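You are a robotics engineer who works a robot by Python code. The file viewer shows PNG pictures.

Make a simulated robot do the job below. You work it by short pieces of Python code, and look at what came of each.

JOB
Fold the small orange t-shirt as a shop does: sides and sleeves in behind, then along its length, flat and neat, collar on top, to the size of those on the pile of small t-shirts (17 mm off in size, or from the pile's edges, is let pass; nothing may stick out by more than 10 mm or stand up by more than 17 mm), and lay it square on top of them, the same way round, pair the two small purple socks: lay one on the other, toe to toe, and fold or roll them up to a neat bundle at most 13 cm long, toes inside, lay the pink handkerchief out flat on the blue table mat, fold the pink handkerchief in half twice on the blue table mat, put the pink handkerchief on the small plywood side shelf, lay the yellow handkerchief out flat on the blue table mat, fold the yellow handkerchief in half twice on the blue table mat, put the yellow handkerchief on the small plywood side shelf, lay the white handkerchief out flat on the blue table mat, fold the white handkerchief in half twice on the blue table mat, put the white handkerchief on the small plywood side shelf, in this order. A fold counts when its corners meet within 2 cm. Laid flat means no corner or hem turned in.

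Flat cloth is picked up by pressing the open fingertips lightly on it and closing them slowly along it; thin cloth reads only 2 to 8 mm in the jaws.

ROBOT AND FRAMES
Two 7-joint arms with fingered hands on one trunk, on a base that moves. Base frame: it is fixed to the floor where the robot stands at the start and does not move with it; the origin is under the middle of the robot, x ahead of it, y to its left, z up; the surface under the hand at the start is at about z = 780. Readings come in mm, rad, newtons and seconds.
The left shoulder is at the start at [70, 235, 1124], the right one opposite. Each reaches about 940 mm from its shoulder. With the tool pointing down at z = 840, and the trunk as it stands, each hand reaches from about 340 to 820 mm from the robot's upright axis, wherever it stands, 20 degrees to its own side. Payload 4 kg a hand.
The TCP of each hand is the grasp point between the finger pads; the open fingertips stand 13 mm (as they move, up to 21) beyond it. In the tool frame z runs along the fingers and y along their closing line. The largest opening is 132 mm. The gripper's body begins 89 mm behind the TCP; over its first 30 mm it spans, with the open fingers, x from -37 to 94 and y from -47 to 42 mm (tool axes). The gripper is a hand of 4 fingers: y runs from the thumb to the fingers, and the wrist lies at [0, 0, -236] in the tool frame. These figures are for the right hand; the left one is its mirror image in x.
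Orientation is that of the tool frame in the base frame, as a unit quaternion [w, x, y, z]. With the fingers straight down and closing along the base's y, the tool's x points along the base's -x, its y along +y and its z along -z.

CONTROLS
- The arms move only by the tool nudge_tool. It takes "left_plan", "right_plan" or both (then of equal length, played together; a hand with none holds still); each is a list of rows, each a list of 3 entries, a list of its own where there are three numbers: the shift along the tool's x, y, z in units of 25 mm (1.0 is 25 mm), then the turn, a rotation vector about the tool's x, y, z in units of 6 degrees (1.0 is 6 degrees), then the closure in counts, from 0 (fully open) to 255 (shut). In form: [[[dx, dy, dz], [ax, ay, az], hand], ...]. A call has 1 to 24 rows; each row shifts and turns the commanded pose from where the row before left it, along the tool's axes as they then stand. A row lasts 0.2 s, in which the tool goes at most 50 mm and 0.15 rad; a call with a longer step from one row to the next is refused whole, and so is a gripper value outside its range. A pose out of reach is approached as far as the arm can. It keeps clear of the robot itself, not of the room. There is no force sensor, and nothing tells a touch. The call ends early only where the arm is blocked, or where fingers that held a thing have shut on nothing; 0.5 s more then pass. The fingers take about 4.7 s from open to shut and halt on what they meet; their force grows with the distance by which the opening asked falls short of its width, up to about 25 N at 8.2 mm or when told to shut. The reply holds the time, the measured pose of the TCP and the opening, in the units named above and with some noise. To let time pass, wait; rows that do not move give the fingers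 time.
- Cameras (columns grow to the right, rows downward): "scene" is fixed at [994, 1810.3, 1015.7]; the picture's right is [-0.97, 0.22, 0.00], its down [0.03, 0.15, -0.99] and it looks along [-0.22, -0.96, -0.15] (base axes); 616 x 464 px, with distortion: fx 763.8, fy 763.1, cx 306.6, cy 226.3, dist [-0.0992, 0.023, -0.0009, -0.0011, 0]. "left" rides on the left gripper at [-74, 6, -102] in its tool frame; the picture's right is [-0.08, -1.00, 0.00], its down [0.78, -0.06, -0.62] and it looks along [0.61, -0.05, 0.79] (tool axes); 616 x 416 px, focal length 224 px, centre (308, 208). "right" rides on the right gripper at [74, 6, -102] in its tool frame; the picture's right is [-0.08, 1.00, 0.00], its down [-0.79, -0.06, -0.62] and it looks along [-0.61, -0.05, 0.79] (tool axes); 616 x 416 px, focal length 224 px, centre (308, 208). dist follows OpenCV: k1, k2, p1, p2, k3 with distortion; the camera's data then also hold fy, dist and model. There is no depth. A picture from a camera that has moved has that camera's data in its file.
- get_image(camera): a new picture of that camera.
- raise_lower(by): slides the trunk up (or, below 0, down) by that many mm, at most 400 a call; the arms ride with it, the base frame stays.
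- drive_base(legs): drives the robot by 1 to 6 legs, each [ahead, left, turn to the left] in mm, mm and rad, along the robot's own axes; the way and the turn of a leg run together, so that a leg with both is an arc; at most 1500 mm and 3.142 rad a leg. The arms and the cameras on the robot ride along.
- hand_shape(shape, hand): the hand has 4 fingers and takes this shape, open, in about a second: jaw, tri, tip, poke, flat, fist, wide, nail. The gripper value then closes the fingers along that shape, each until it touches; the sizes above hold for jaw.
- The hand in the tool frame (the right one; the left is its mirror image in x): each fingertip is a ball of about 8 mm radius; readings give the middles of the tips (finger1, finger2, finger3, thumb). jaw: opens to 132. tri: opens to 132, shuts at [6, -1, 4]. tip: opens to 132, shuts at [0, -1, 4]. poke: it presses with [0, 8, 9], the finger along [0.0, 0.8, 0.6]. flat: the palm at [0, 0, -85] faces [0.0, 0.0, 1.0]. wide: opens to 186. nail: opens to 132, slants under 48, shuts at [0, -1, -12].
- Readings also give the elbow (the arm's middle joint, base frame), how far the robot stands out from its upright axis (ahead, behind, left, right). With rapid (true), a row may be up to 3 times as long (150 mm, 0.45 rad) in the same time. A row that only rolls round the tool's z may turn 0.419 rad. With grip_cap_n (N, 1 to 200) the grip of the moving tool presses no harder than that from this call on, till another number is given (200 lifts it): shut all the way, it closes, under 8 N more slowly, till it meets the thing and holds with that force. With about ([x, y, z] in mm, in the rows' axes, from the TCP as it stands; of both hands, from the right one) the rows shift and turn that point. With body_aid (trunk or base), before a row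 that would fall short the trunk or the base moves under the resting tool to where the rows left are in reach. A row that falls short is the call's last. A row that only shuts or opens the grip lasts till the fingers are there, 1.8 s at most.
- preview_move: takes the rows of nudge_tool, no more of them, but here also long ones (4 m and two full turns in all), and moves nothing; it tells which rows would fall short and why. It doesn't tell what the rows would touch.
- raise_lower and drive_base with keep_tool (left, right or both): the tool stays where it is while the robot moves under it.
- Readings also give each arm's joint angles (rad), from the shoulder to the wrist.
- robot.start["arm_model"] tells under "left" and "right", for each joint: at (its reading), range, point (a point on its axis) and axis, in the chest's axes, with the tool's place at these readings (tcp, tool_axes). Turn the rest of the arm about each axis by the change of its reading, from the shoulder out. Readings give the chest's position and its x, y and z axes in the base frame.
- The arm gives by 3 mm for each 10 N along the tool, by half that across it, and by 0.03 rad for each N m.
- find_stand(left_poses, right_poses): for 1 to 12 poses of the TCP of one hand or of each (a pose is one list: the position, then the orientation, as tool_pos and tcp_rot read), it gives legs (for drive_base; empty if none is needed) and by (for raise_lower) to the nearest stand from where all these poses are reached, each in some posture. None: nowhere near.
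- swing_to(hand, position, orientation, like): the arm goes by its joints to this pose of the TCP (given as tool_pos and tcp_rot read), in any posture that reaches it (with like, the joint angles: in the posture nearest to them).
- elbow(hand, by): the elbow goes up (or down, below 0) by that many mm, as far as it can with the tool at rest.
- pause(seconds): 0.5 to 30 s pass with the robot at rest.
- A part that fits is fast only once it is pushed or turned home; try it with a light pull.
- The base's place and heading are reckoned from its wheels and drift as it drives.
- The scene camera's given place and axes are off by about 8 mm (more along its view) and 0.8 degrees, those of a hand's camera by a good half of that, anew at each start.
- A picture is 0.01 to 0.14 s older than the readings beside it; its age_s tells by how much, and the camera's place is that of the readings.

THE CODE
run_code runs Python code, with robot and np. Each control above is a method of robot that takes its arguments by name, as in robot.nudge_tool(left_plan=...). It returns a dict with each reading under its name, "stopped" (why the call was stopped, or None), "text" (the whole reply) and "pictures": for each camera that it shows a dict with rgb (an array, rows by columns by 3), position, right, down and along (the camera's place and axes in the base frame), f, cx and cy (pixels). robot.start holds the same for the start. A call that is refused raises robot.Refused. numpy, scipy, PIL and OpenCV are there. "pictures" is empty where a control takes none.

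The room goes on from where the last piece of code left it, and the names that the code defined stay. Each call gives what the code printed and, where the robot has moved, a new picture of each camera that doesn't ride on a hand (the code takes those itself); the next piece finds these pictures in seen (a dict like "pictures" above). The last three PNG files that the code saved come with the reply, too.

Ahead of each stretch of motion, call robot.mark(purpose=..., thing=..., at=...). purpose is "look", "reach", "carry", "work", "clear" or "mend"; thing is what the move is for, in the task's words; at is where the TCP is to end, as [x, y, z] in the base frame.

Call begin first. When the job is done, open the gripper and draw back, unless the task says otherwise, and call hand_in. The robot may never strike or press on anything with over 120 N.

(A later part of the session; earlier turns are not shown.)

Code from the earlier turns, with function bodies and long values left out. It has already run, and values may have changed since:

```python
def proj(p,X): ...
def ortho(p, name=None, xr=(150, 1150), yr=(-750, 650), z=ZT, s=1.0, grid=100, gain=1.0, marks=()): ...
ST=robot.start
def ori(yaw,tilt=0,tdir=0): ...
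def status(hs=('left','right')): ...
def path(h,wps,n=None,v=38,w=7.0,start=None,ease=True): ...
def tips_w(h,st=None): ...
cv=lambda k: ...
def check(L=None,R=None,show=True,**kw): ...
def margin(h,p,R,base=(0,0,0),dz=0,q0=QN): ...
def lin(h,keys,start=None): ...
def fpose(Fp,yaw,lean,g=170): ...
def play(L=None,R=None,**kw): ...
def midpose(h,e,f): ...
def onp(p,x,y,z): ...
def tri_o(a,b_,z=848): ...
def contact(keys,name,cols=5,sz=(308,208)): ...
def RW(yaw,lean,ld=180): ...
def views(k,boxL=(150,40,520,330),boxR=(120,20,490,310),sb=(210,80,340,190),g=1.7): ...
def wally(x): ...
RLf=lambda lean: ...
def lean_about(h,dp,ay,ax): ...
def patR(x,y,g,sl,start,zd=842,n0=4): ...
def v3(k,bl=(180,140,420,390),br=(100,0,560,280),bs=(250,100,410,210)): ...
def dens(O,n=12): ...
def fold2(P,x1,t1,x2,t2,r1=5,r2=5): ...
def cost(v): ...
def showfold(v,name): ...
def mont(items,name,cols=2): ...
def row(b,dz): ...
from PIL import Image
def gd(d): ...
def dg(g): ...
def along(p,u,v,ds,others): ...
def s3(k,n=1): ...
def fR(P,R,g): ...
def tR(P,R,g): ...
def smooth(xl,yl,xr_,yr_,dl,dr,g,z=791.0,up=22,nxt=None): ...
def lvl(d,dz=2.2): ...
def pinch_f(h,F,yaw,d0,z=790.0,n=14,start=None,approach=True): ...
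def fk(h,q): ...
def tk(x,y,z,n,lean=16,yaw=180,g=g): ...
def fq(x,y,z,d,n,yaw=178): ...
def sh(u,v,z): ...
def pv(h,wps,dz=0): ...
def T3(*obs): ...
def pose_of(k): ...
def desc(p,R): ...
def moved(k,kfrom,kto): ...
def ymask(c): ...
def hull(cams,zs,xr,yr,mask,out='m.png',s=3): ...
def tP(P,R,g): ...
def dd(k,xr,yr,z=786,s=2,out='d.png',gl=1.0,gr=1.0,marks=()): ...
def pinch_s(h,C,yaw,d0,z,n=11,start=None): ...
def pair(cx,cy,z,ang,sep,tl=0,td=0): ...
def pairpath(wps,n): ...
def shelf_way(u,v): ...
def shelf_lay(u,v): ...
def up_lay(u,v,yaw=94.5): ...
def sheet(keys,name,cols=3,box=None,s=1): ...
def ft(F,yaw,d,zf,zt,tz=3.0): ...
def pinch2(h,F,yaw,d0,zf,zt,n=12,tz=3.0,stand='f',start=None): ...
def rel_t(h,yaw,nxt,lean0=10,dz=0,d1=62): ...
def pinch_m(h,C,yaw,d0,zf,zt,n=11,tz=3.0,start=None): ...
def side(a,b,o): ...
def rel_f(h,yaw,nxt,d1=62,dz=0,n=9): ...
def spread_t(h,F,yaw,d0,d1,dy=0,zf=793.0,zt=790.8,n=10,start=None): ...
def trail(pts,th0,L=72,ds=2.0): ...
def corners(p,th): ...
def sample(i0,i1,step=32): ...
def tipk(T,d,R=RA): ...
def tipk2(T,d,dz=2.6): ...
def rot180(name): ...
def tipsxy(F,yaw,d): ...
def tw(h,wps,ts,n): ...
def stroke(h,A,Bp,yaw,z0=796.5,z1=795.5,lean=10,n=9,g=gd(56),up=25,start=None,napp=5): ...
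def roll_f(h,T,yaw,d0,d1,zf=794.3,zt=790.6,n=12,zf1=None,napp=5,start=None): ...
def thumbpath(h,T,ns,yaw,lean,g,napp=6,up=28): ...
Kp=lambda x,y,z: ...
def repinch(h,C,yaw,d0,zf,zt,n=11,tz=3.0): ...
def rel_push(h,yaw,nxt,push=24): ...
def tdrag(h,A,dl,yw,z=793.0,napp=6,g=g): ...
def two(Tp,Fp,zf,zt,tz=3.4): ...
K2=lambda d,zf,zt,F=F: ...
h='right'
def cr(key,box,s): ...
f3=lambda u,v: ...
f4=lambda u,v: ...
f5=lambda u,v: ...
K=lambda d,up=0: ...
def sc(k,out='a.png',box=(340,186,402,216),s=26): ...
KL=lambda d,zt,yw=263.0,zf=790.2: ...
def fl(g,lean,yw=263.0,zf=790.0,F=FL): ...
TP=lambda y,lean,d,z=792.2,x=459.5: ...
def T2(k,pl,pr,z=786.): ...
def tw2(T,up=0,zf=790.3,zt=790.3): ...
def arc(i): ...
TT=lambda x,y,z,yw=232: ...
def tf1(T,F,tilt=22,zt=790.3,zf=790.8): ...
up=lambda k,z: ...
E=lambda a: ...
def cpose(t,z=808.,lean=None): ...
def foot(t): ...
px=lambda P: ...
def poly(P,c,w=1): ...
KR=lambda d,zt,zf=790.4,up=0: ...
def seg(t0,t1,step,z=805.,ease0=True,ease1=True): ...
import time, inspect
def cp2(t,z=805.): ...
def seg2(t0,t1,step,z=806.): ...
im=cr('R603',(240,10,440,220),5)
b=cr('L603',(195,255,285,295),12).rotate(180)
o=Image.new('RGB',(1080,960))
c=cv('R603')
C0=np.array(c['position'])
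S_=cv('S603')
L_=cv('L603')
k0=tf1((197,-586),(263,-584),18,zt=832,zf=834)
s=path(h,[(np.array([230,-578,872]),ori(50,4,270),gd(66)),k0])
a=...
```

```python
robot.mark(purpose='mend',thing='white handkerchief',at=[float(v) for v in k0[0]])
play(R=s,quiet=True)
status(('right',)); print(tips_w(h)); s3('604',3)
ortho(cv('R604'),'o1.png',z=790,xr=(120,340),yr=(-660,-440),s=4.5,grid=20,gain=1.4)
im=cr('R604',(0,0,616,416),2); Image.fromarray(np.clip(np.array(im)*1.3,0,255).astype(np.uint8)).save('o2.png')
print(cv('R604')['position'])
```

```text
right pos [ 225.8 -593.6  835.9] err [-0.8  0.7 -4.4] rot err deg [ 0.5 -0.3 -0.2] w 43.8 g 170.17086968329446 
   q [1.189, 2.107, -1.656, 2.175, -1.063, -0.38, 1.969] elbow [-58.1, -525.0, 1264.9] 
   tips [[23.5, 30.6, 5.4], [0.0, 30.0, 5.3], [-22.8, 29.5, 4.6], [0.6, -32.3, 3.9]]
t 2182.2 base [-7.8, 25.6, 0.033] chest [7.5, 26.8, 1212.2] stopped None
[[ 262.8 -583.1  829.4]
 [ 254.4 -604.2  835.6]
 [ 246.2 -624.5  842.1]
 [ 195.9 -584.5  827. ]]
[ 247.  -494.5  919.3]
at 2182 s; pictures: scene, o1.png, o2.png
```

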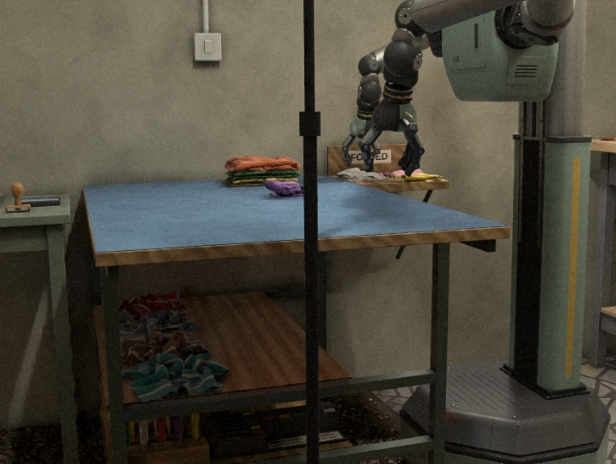

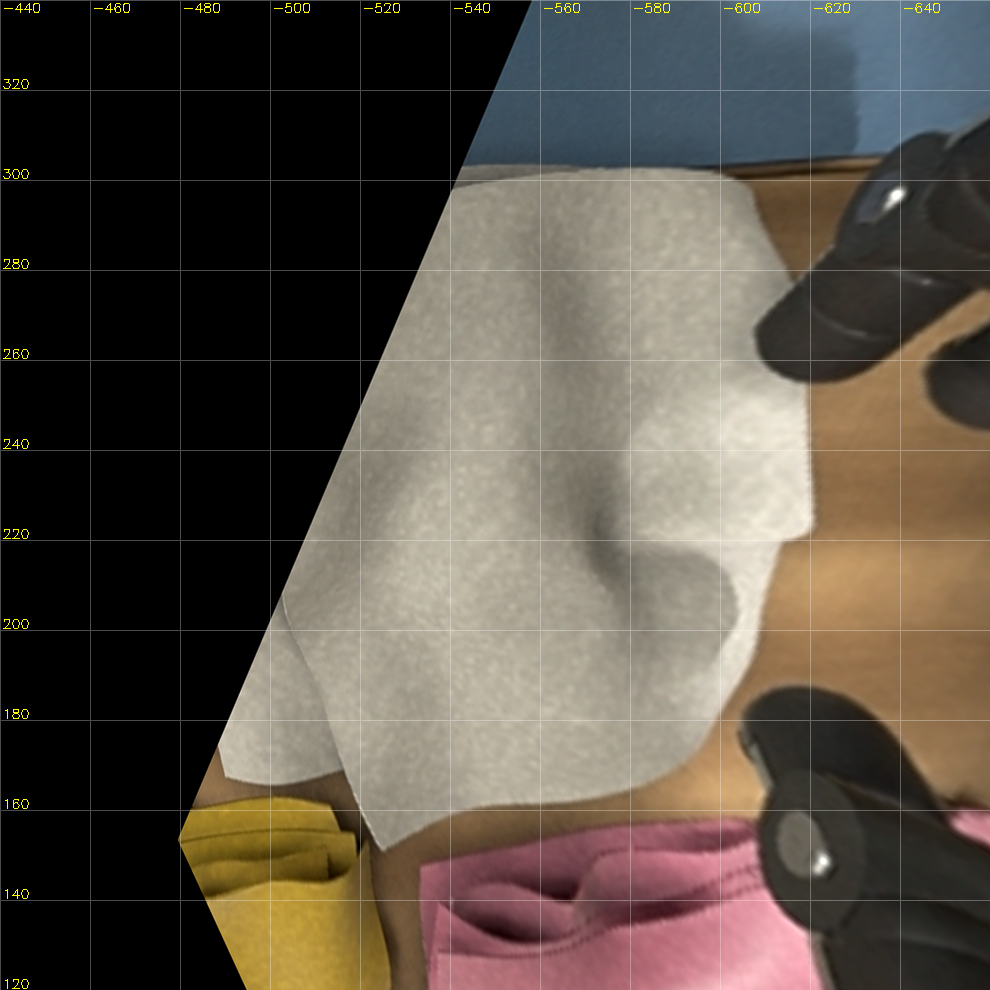

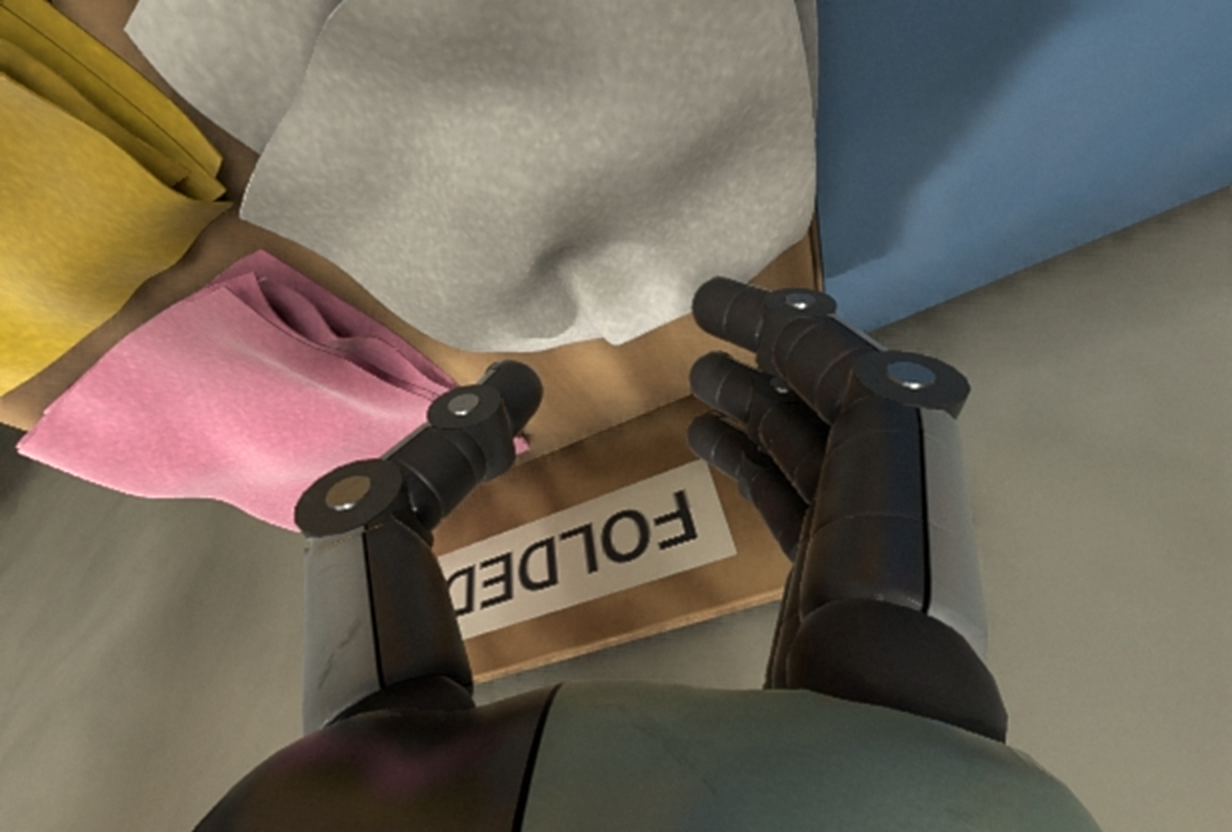

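```python
dzs=4.5
k1=tf1((198,-585),(263,-586),18,zt=808+dzs,zf=813+dzs)
k2=tf1((195,-589),(267,-594),18,zt=794+dzs,zf=795+dzs)
k3=tf1((184,-596),(271,-599),18,zt=792+dzs,zf=793+dzs)
k4=tf1((177,-600),(273,-601),18,zt=792+dzs,zf=793+dzs)
s=lin(h,[k1+(2,),k2+(3,),k3+(4,),k4+(3,)])
robot.mark(purpose='mend',thing='white handkerchief',at=[float(v) for v in k4[0]])
play(R=s,quiet=True)
status(('right',)); print(tips_w(h)); s3('605',3)
ortho(cv('R605'),'o1.png',z=790,xr=(120,340),yr=(-660,-440),s=4.5,grid=20,gain=1.4)
im=cr('R605',(0,0,616,416),2); Image.fromarray(np.clip(np.array(im)*1.3,0,255).astype(np.uint8)).save('o2.png')
def sideS(k,name='o3.png'):
    a=cr('S'+k,(325,155,415,195),12); b=cr('L'+k,(195,257,285,297),12).rotate(180)
    o=Image.new('RGB',(1080,960)); o.paste(a,(0,0)); o.paste(b,(0,480)); o.save(name)
sideS('605')
```

```text
right pos [ 223.  -608.6  801.8] err [ 0.3  1.3 -2.7] rot err deg [ 0.5  0.2 -0.1] w 77.0 g 109.71898185300704 
   q [1.185, 2.023, -1.752, 2.065, -1.002, -0.401, 1.857] elbow [-33.9, -535.9, 1255.1] 
   tips [[23.0, 46.1, 4.7], [0.3, 45.6, 4.9], [-23.5, 45.5, 4.9], [0.5, -52.3, 3.3]]
t 2185.1 base [-7.7, 25.6, 0.033] chest [7.8, 27.6, 1214.3] stopped None
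[[ 273.5 -599.7  795. ]
 [ 267.3 -620.6  801.3]
 [ 261.1 -642.6  808.1]
 [ 172.6 -596.7  793.6]]
at 2185 s; pictures: scene, o1.png, o2.png, o3.png
```

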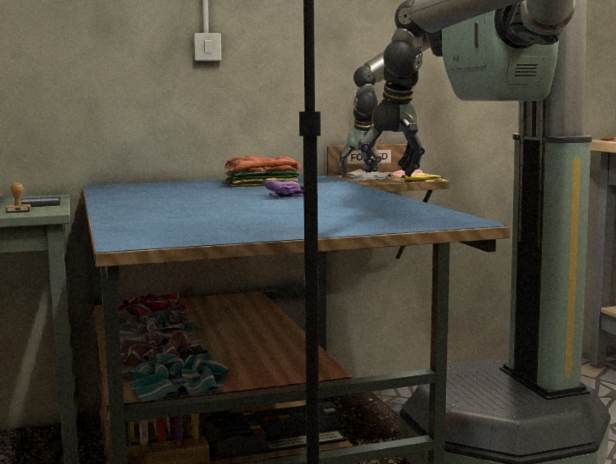

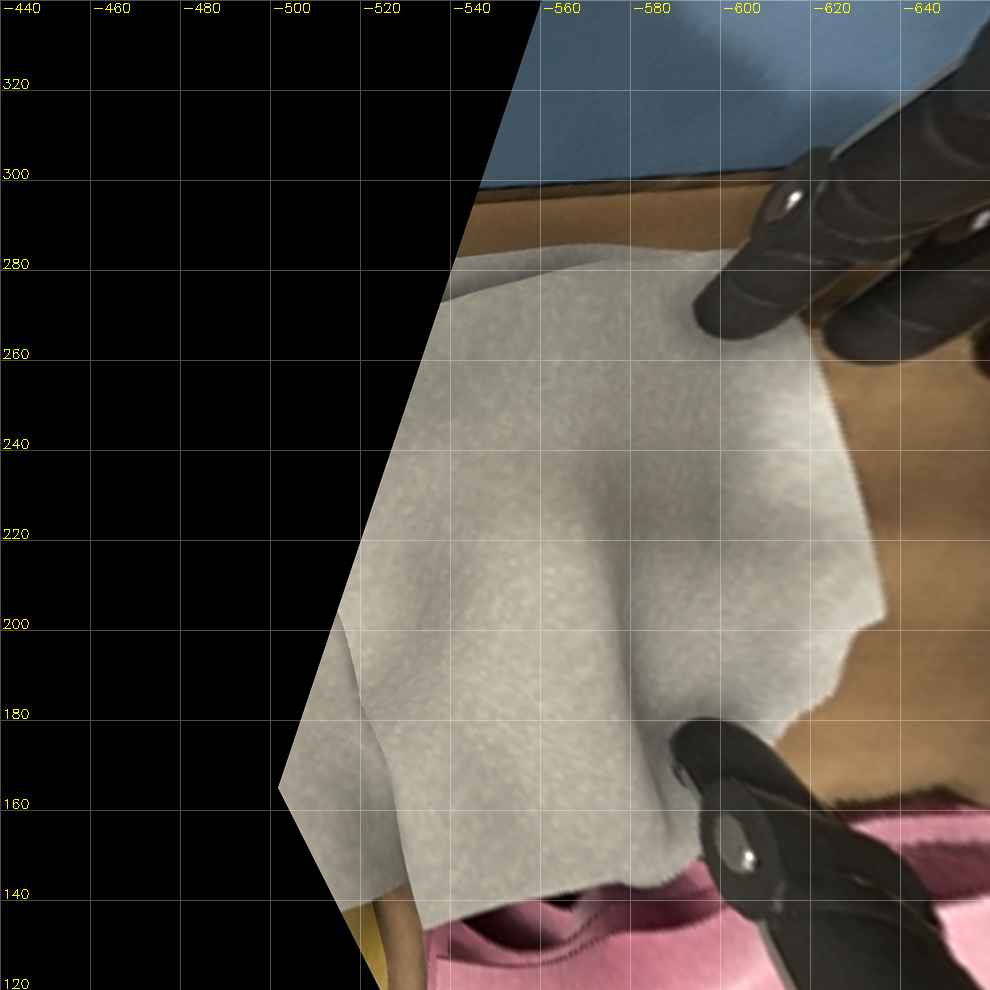

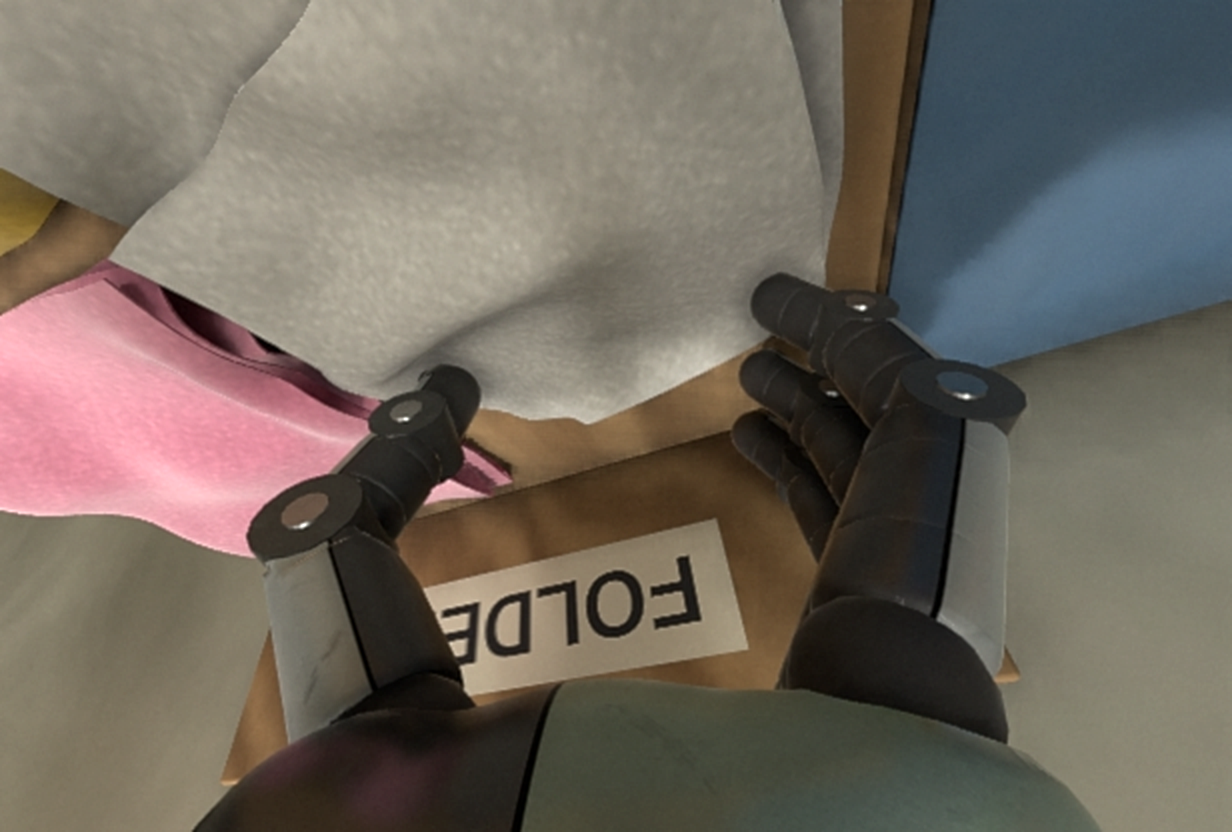

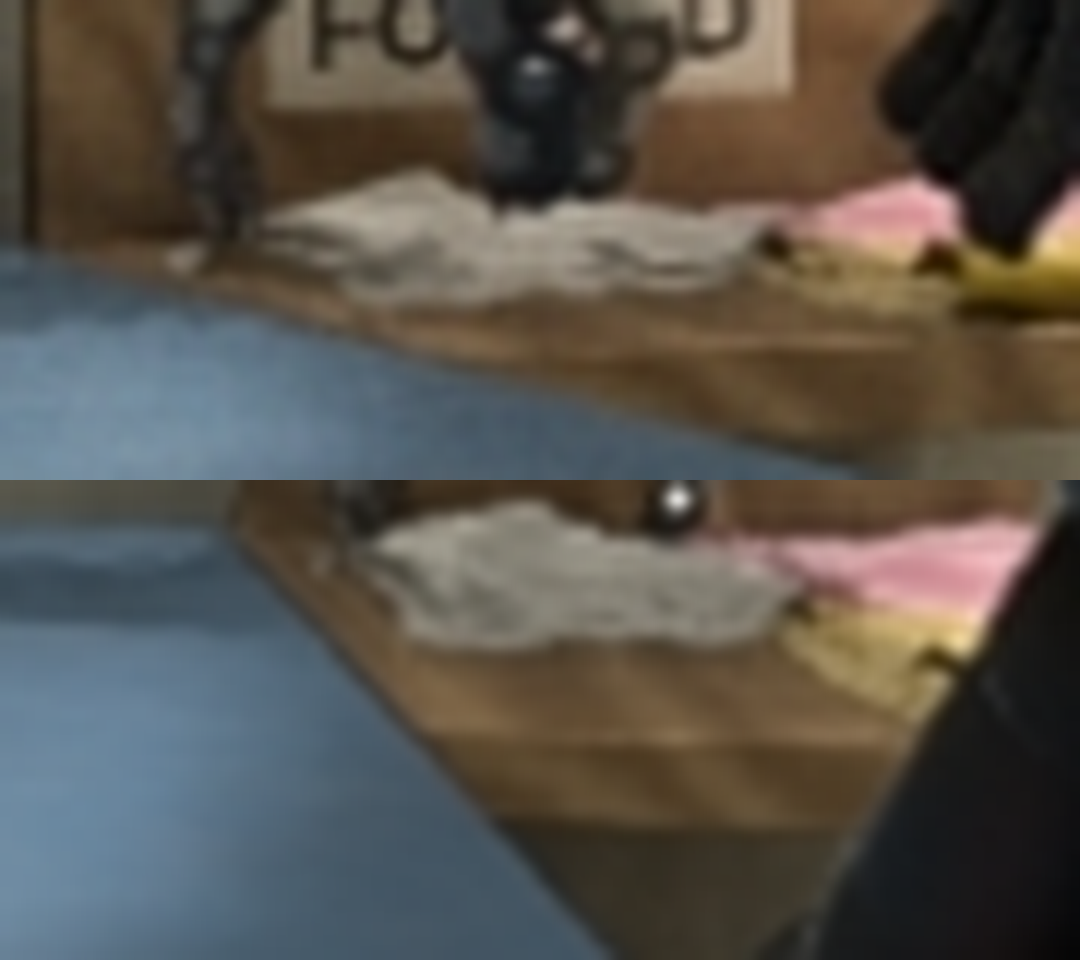

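```python
dzs=2.7
k1=tf1((174,-598),(271,-600),18,zt=793+dzs,zf=789.0+dzs)
k2=tf1((180,-598),(291,-602),18,zt=792.5+dzs,zf=789.0+dzs)
s=lin(h,[k1+(2,),k2+(7,),k2+(1,)])
robot.mark(purpose='mend',thing='white handkerchief',at=[float(v) for v in k2[0]])
play(R=s,quiet=True)
def look(k,n=3,xr=(120,340),yr=(-660,-440)):
    status(('right',)); print(tips_w(h)); s3(k,n)
    ortho(cv('R'+k),'o1.png',z=790,xr=xr,yr=yr,s=4.5,grid=20,gain=1.4)
    im=cr('R'+k,(0,0,616,416),2); Image.fromarray(np.clip(np.array(im)*1.3,0,255).astype(np.uint8)).save('o2.png')
    sideS(k); print('cam',cv('R'+k)['position'])
look('606')
```

```text
right pos [ 232.4 -608.1  801.3] err [-1.2  1.4  0.2] rot err deg [ 0.5 -0.9 -0.1] w 92.4 g 79.76098855860855 
   q [1.176, 1.967, -1.721, 2.033, -1.065, -0.387, 1.885] elbow [-16.1, -542.1, 1249.1] 
   tips [[23.0, 55.1, 5.1], [0.1, 52.8, 5.4], [-21.7, 53.4, 4.5], [-0.3, -57.1, 3.2]]
t 2187.8 base [-7.8, 25.6, 0.033] chest [6.6, 28.2, 1214.4] stopped None
[[ 291.3 -601.   792.9]
 [ 283.6 -621.8  799.2]
 [ 279.1 -641.8  806.5]
 [ 176.8 -596.2  795. ]]
cam [ 254.4 -507.1  882.5]
at 2188 s; pictures: scene, o1.png, o2.png, o3.png
```

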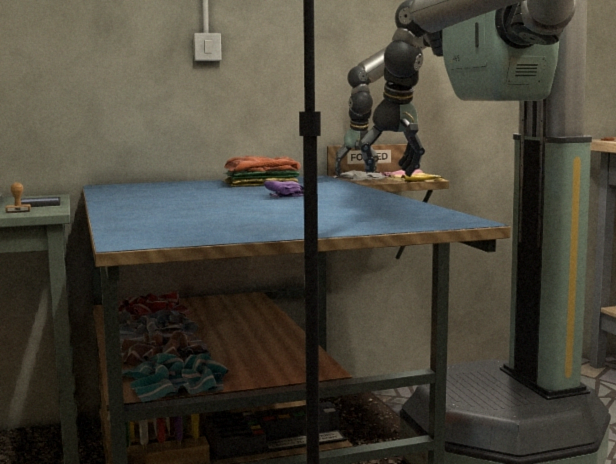

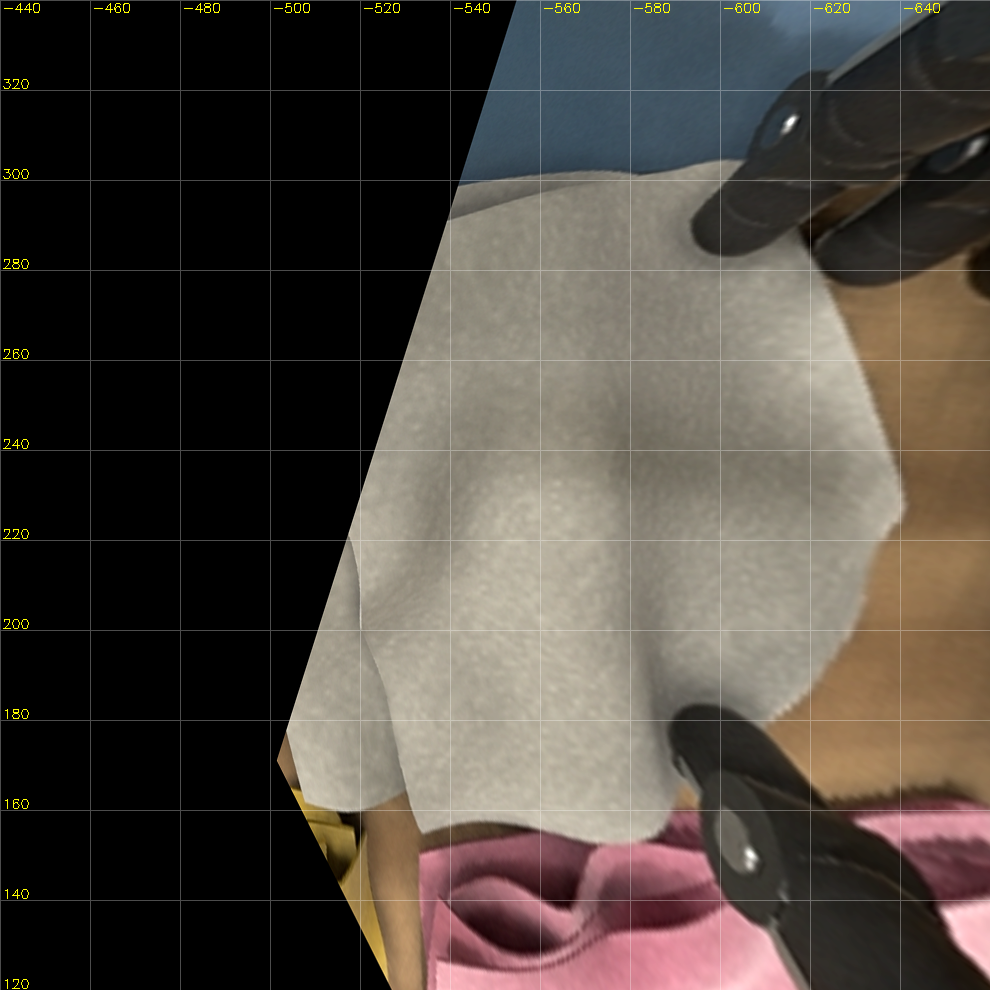

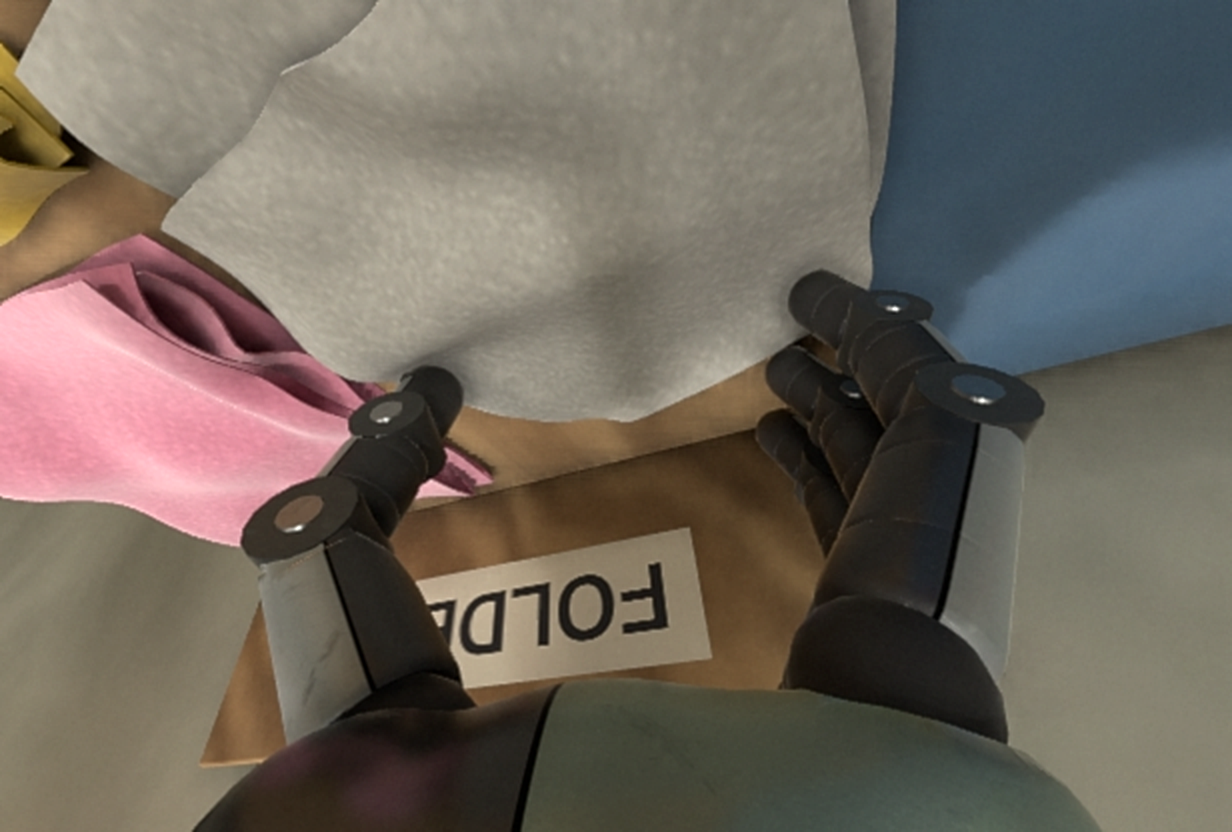

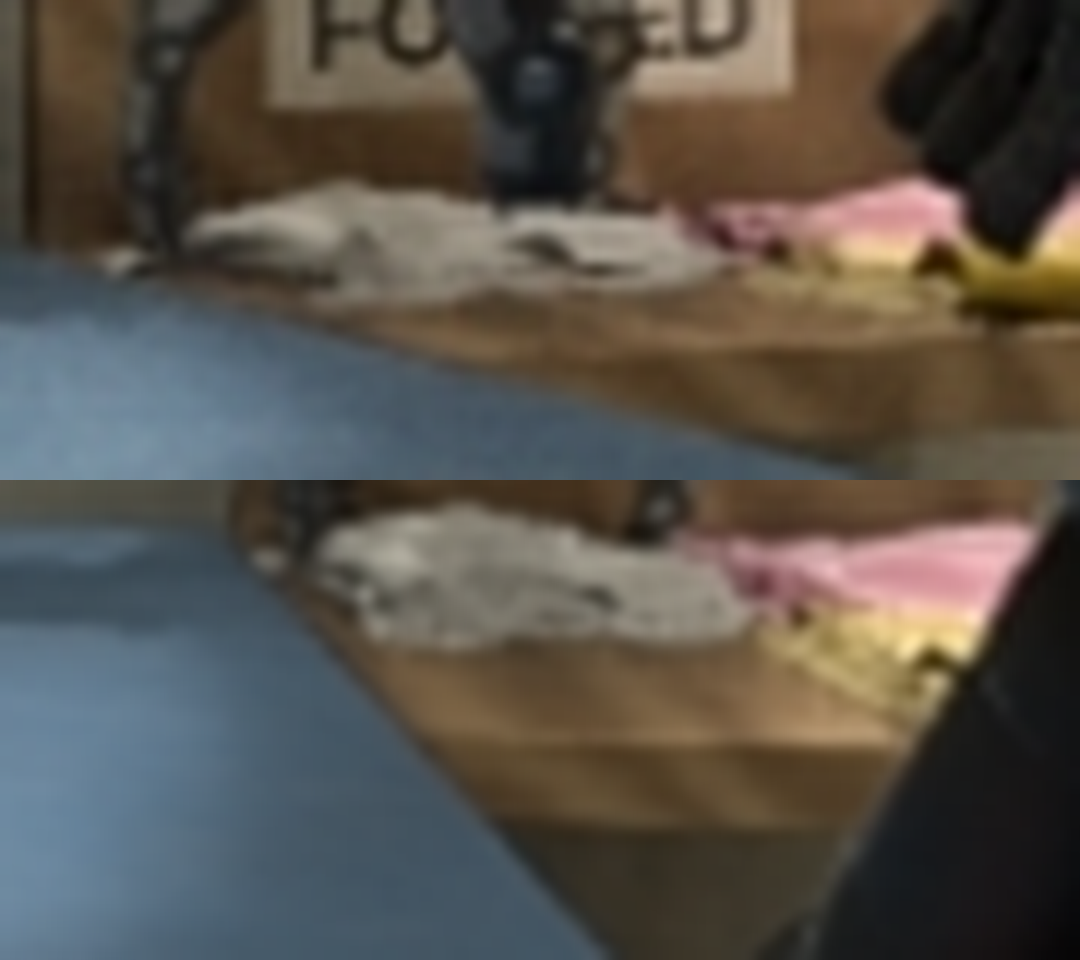

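```python
dzs=4.7
k1=tf1((180,-598),(291,-602),18,zt=792.0+dzs,zf=789.0+dzs)
k2=tf1((198,-570),(309,-574),18,zt=791.5+dzs,zf=789.0+dzs)
s=lin(h,[k1+(1,),k2+(7,),k2+(1,)])
robot.mark(purpose='mend',thing='white handkerchief',at=[float(v) for v in k2[0]])
play(R=s,quiet=True)
look('607',xr=(130,350),yr=(-660,-440))
```

```text
right pos [ 251.  -581.8  800.7] err [-0.6 -0.3 -1.9] rot err deg [ 0.3 -0.7 -0.4] w 90.6 g 79.81430551069919 
   q [1.171, 1.906, -1.691, 2.086, -1.129, -0.426, 2.011] elbow [3.2, -547.1, 1243.0] 
   tips [[22.4, 52.8, 5.4], [0.1, 52.8, 5.4], [-21.7, 53.4, 4.5], [-0.1, -54.8, 4.0]]
t 2190.1 base [-7.8, 25.6, 0.033] chest [7.6, 27.1, 1214.3] stopped None
[[ 307.6 -575.2  792.3]
 [ 302.2 -595.8  798.9]
 [ 297.4 -615.8  806.3]
 [ 197.8 -570.2  793.4]]
cam [ 273.6 -480.7  881.7]
at 2190 s; pictures: scene, o1.png, o2.png, o3.png
```

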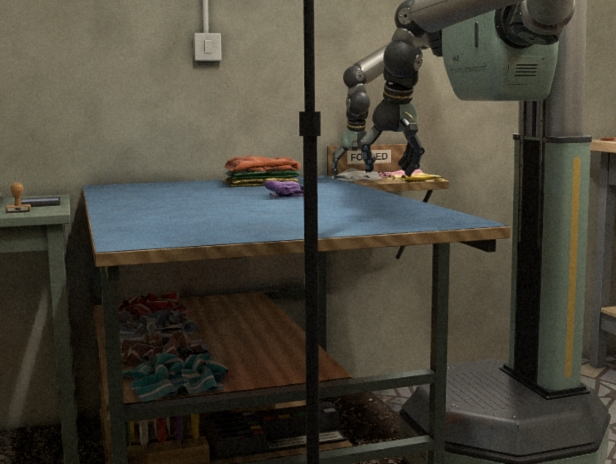

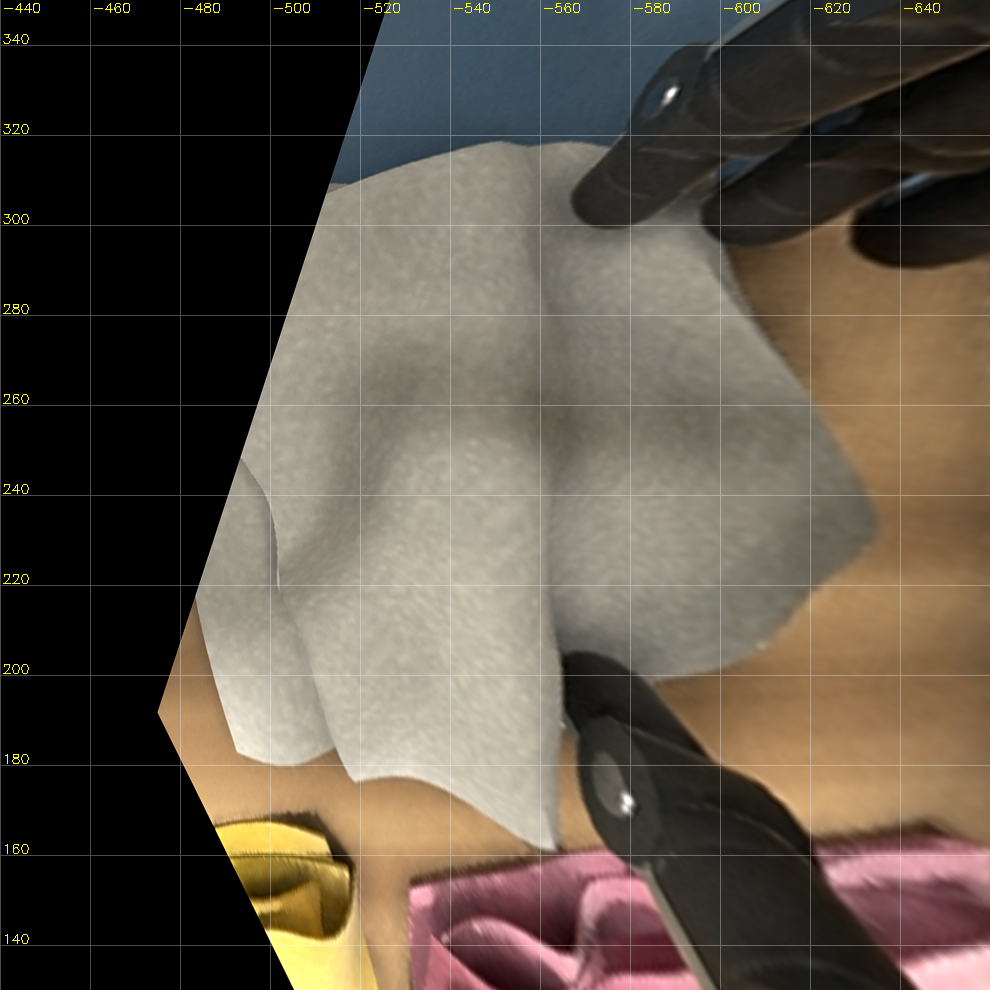

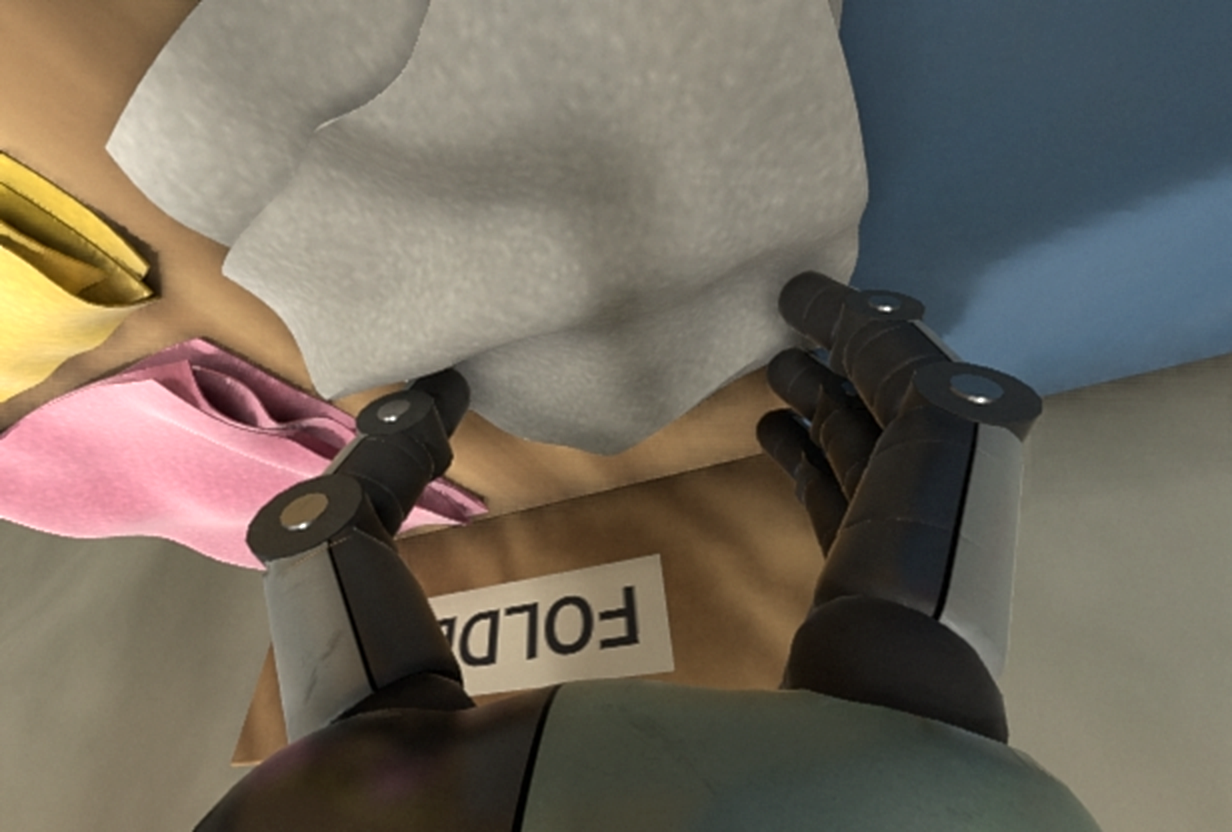

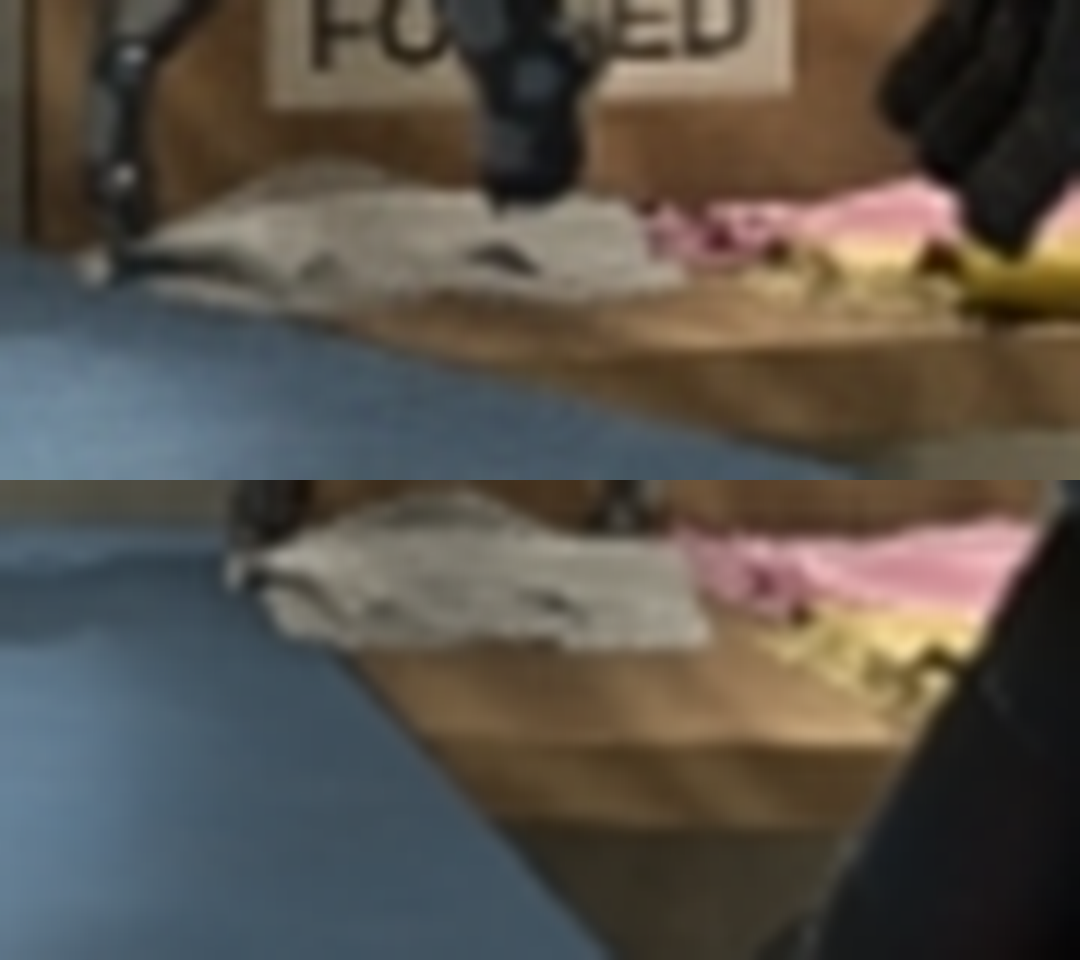

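```python
k=tf1((200,-570),(307,-574),16,zt=822,zf=822)
s=lin(h,[k+(3,)])
goal=(np.array([258,-578,858.]),ori(98,-3,98),gd(64))
s+=path(h,[(np.array([254,-574,858.]),ori(35,6,270),gd(80)),goal],start=k)
print(min(min((a[0]+a[1].apply(q))[1] for q in [(-40,-62,-55),(-40,62,-55),(-40,-47,-100),(-40,45,-100),(0,-68,-50)]) for a in s))
robot.mark(purpose='mend',thing='white handkerchief',at=[float(v) for v in goal[0]])
play(R=s,quiet=True)
look('608',4,xr=(130,350),yr=(-660,-440))
```

```text
-643.0574177832893
right pos [ 257.2 -578.5  854.1] err [-0.8 -0.5 -3.9] rot err deg [ 0.1 -0.2  0.2] w 46.5 g 166.13636363636363 
   q [1.117, 2.014, -1.461, 1.998, -1.194, 0.0, -0.105] elbow [-24.0, -537.0, 1265.9] 
   tips [[23.3, 31.1, 5.4], [0.0, 30.8, 4.9], [-22.8, 31.7, 5.2], [0.2, -32.2, 2.8]]
t 2195.1 base [-7.7, 25.6, 0.033] chest [7.9, 26.5, 1211.4] stopped None
[[ 229.8 -551.3  847. ]
 [ 252.9 -548.3  847.7]
 [ 275.3 -544.2  847.4]
 [ 261.6 -610.5  852.9]]
cam [ 180.4 -579.2  961.4]
at 2195 s; pictures: scene, o1.png, o2.png, o3.png
```

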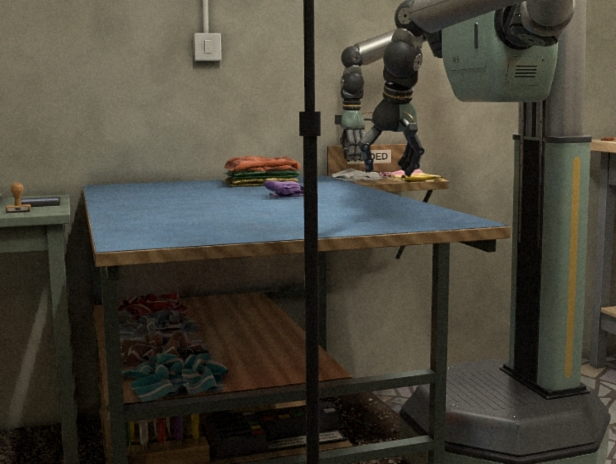

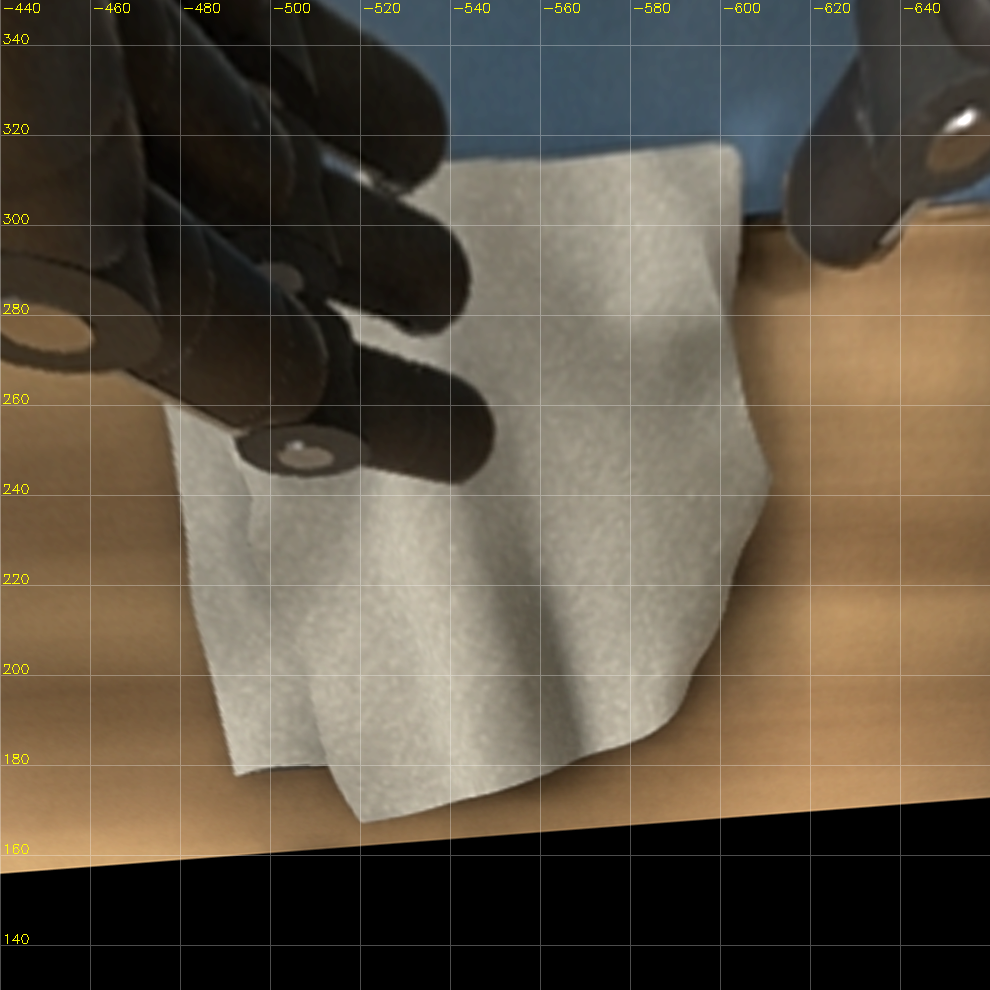

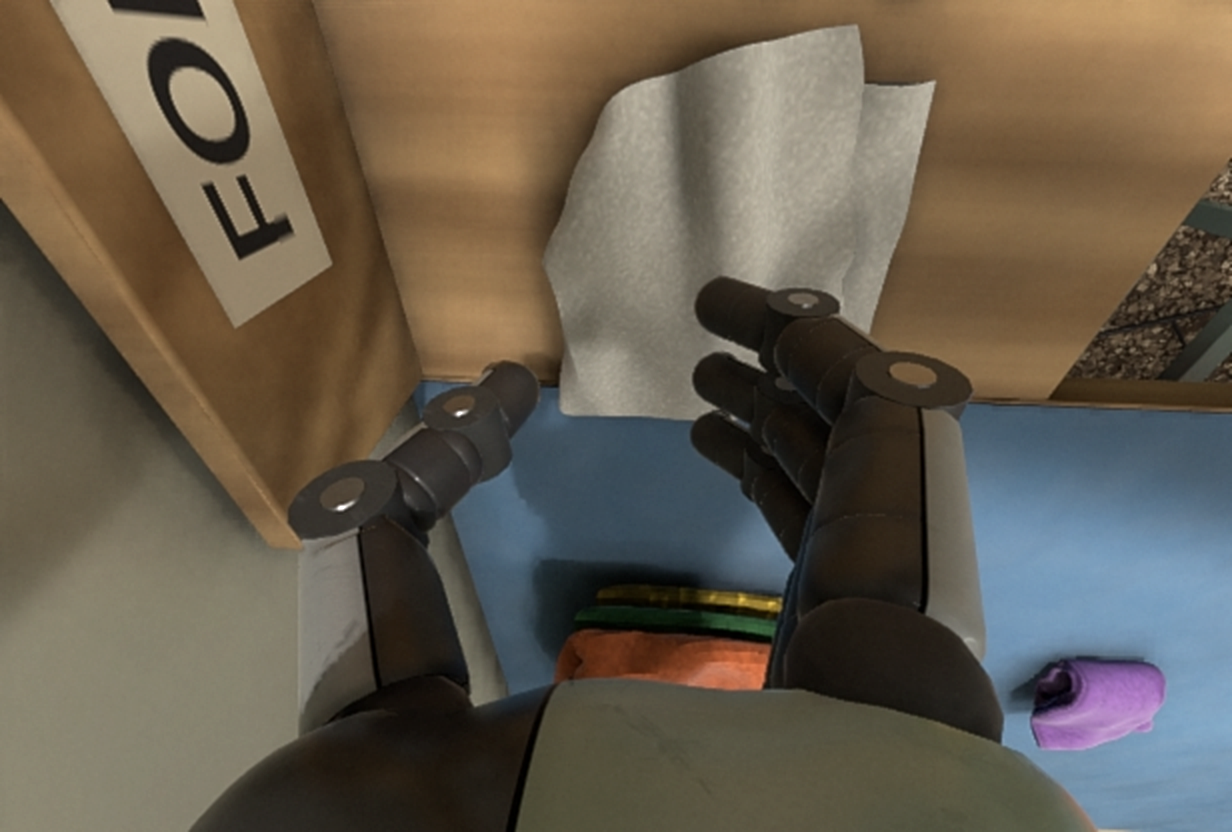

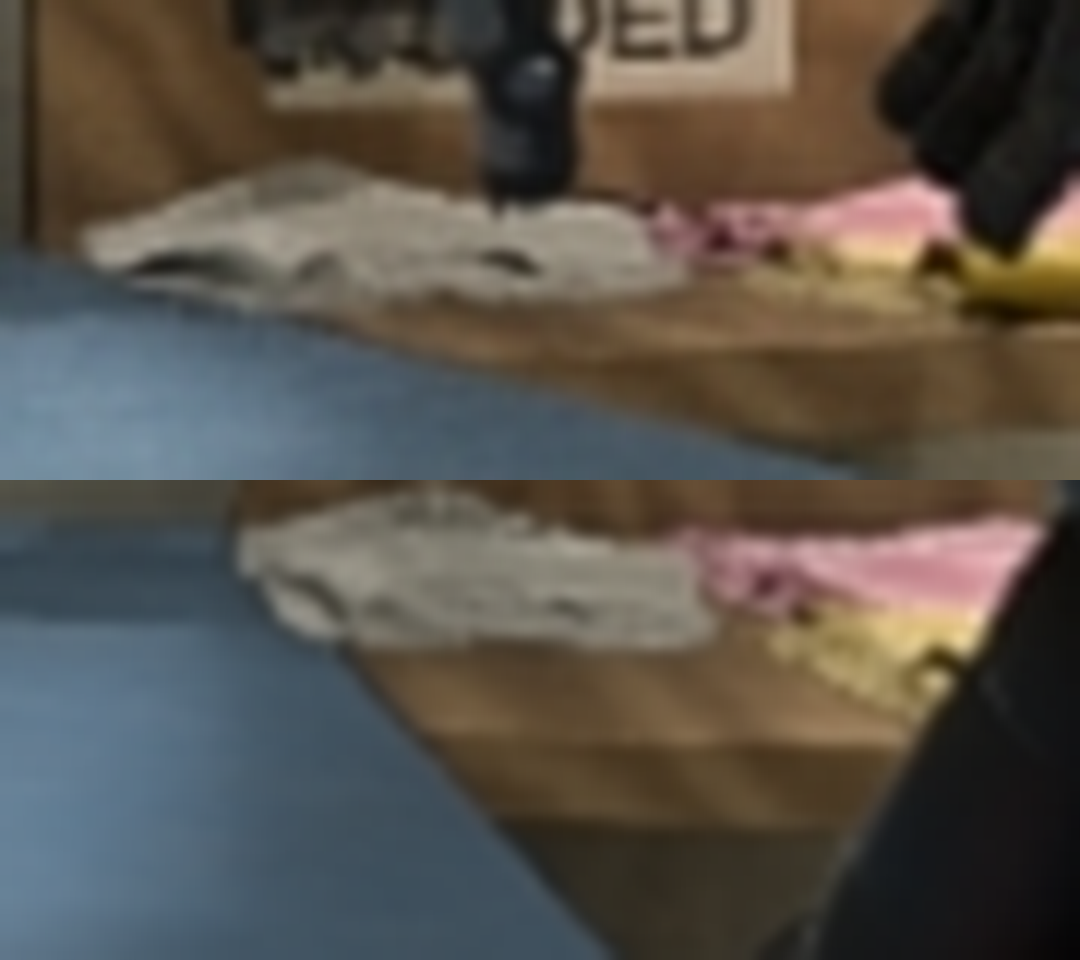

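```python
dzs=4.0
yw=96; F=np.array([265,-569,795+dzs])
k0=fpose(F+[0,0,22],yw,-5,gd(58)); k1=fpose(F,yw,-6,gd(58))
for k in (k0,k1): print(k[0], k[0]+k[1].apply([0,-29.7,3.0]), k[0]+k[1].apply([0,0,-236]))
s=lin(h,[k0+(2,),k1+(3,),k1+(1,)])
robot.mark(purpose='mend',thing='white handkerchief',at=[float(v) for v in k1[0]])
play(R=s,quiet=True)
look('609',2,xr=(130,350),yr=(-660,-440))
```

```text
[ 268.  -597.5  823.5] [ 271.1 -626.6  817.9] [ 270.1 -617.9 1058.6]
[ 268.  -597.5  801. ] [ 271.1 -626.6  794.9] [ 270.6 -622.  1035.7]
right pos [ 267.8 -598.   799.9] err [-0.2 -0.5 -1.1] rot err deg [-0.1 -0.2 -0. ] w 40.6 g 177.72727272727275 
   q [1.061, 1.874, -1.569, 1.712, -1.075, 0.182, -0.211] elbow [19.1, -548.9, 1246.0] 
   tips [[23.3, 27.4, 5.2], [0.2, 27.8, 5.2], [-23.1, 28.3, 5.3], [-0.2, -29.1, 3.5]]
t 2196.5 base [-7.8, 25.6, 0.033] chest [7.3, 27.8, 1211.5] stopped None
[[ 241.7 -572.8  797.4]
 [ 264.7 -570.   797.6]
 [ 287.8 -567.1  797.6]
 [ 271.  -626.4  793.5]]
cam [ 192.7 -612.2  907.4]
at 2197 s; pictures: scene, o1.png, o2.png, o3.png
```

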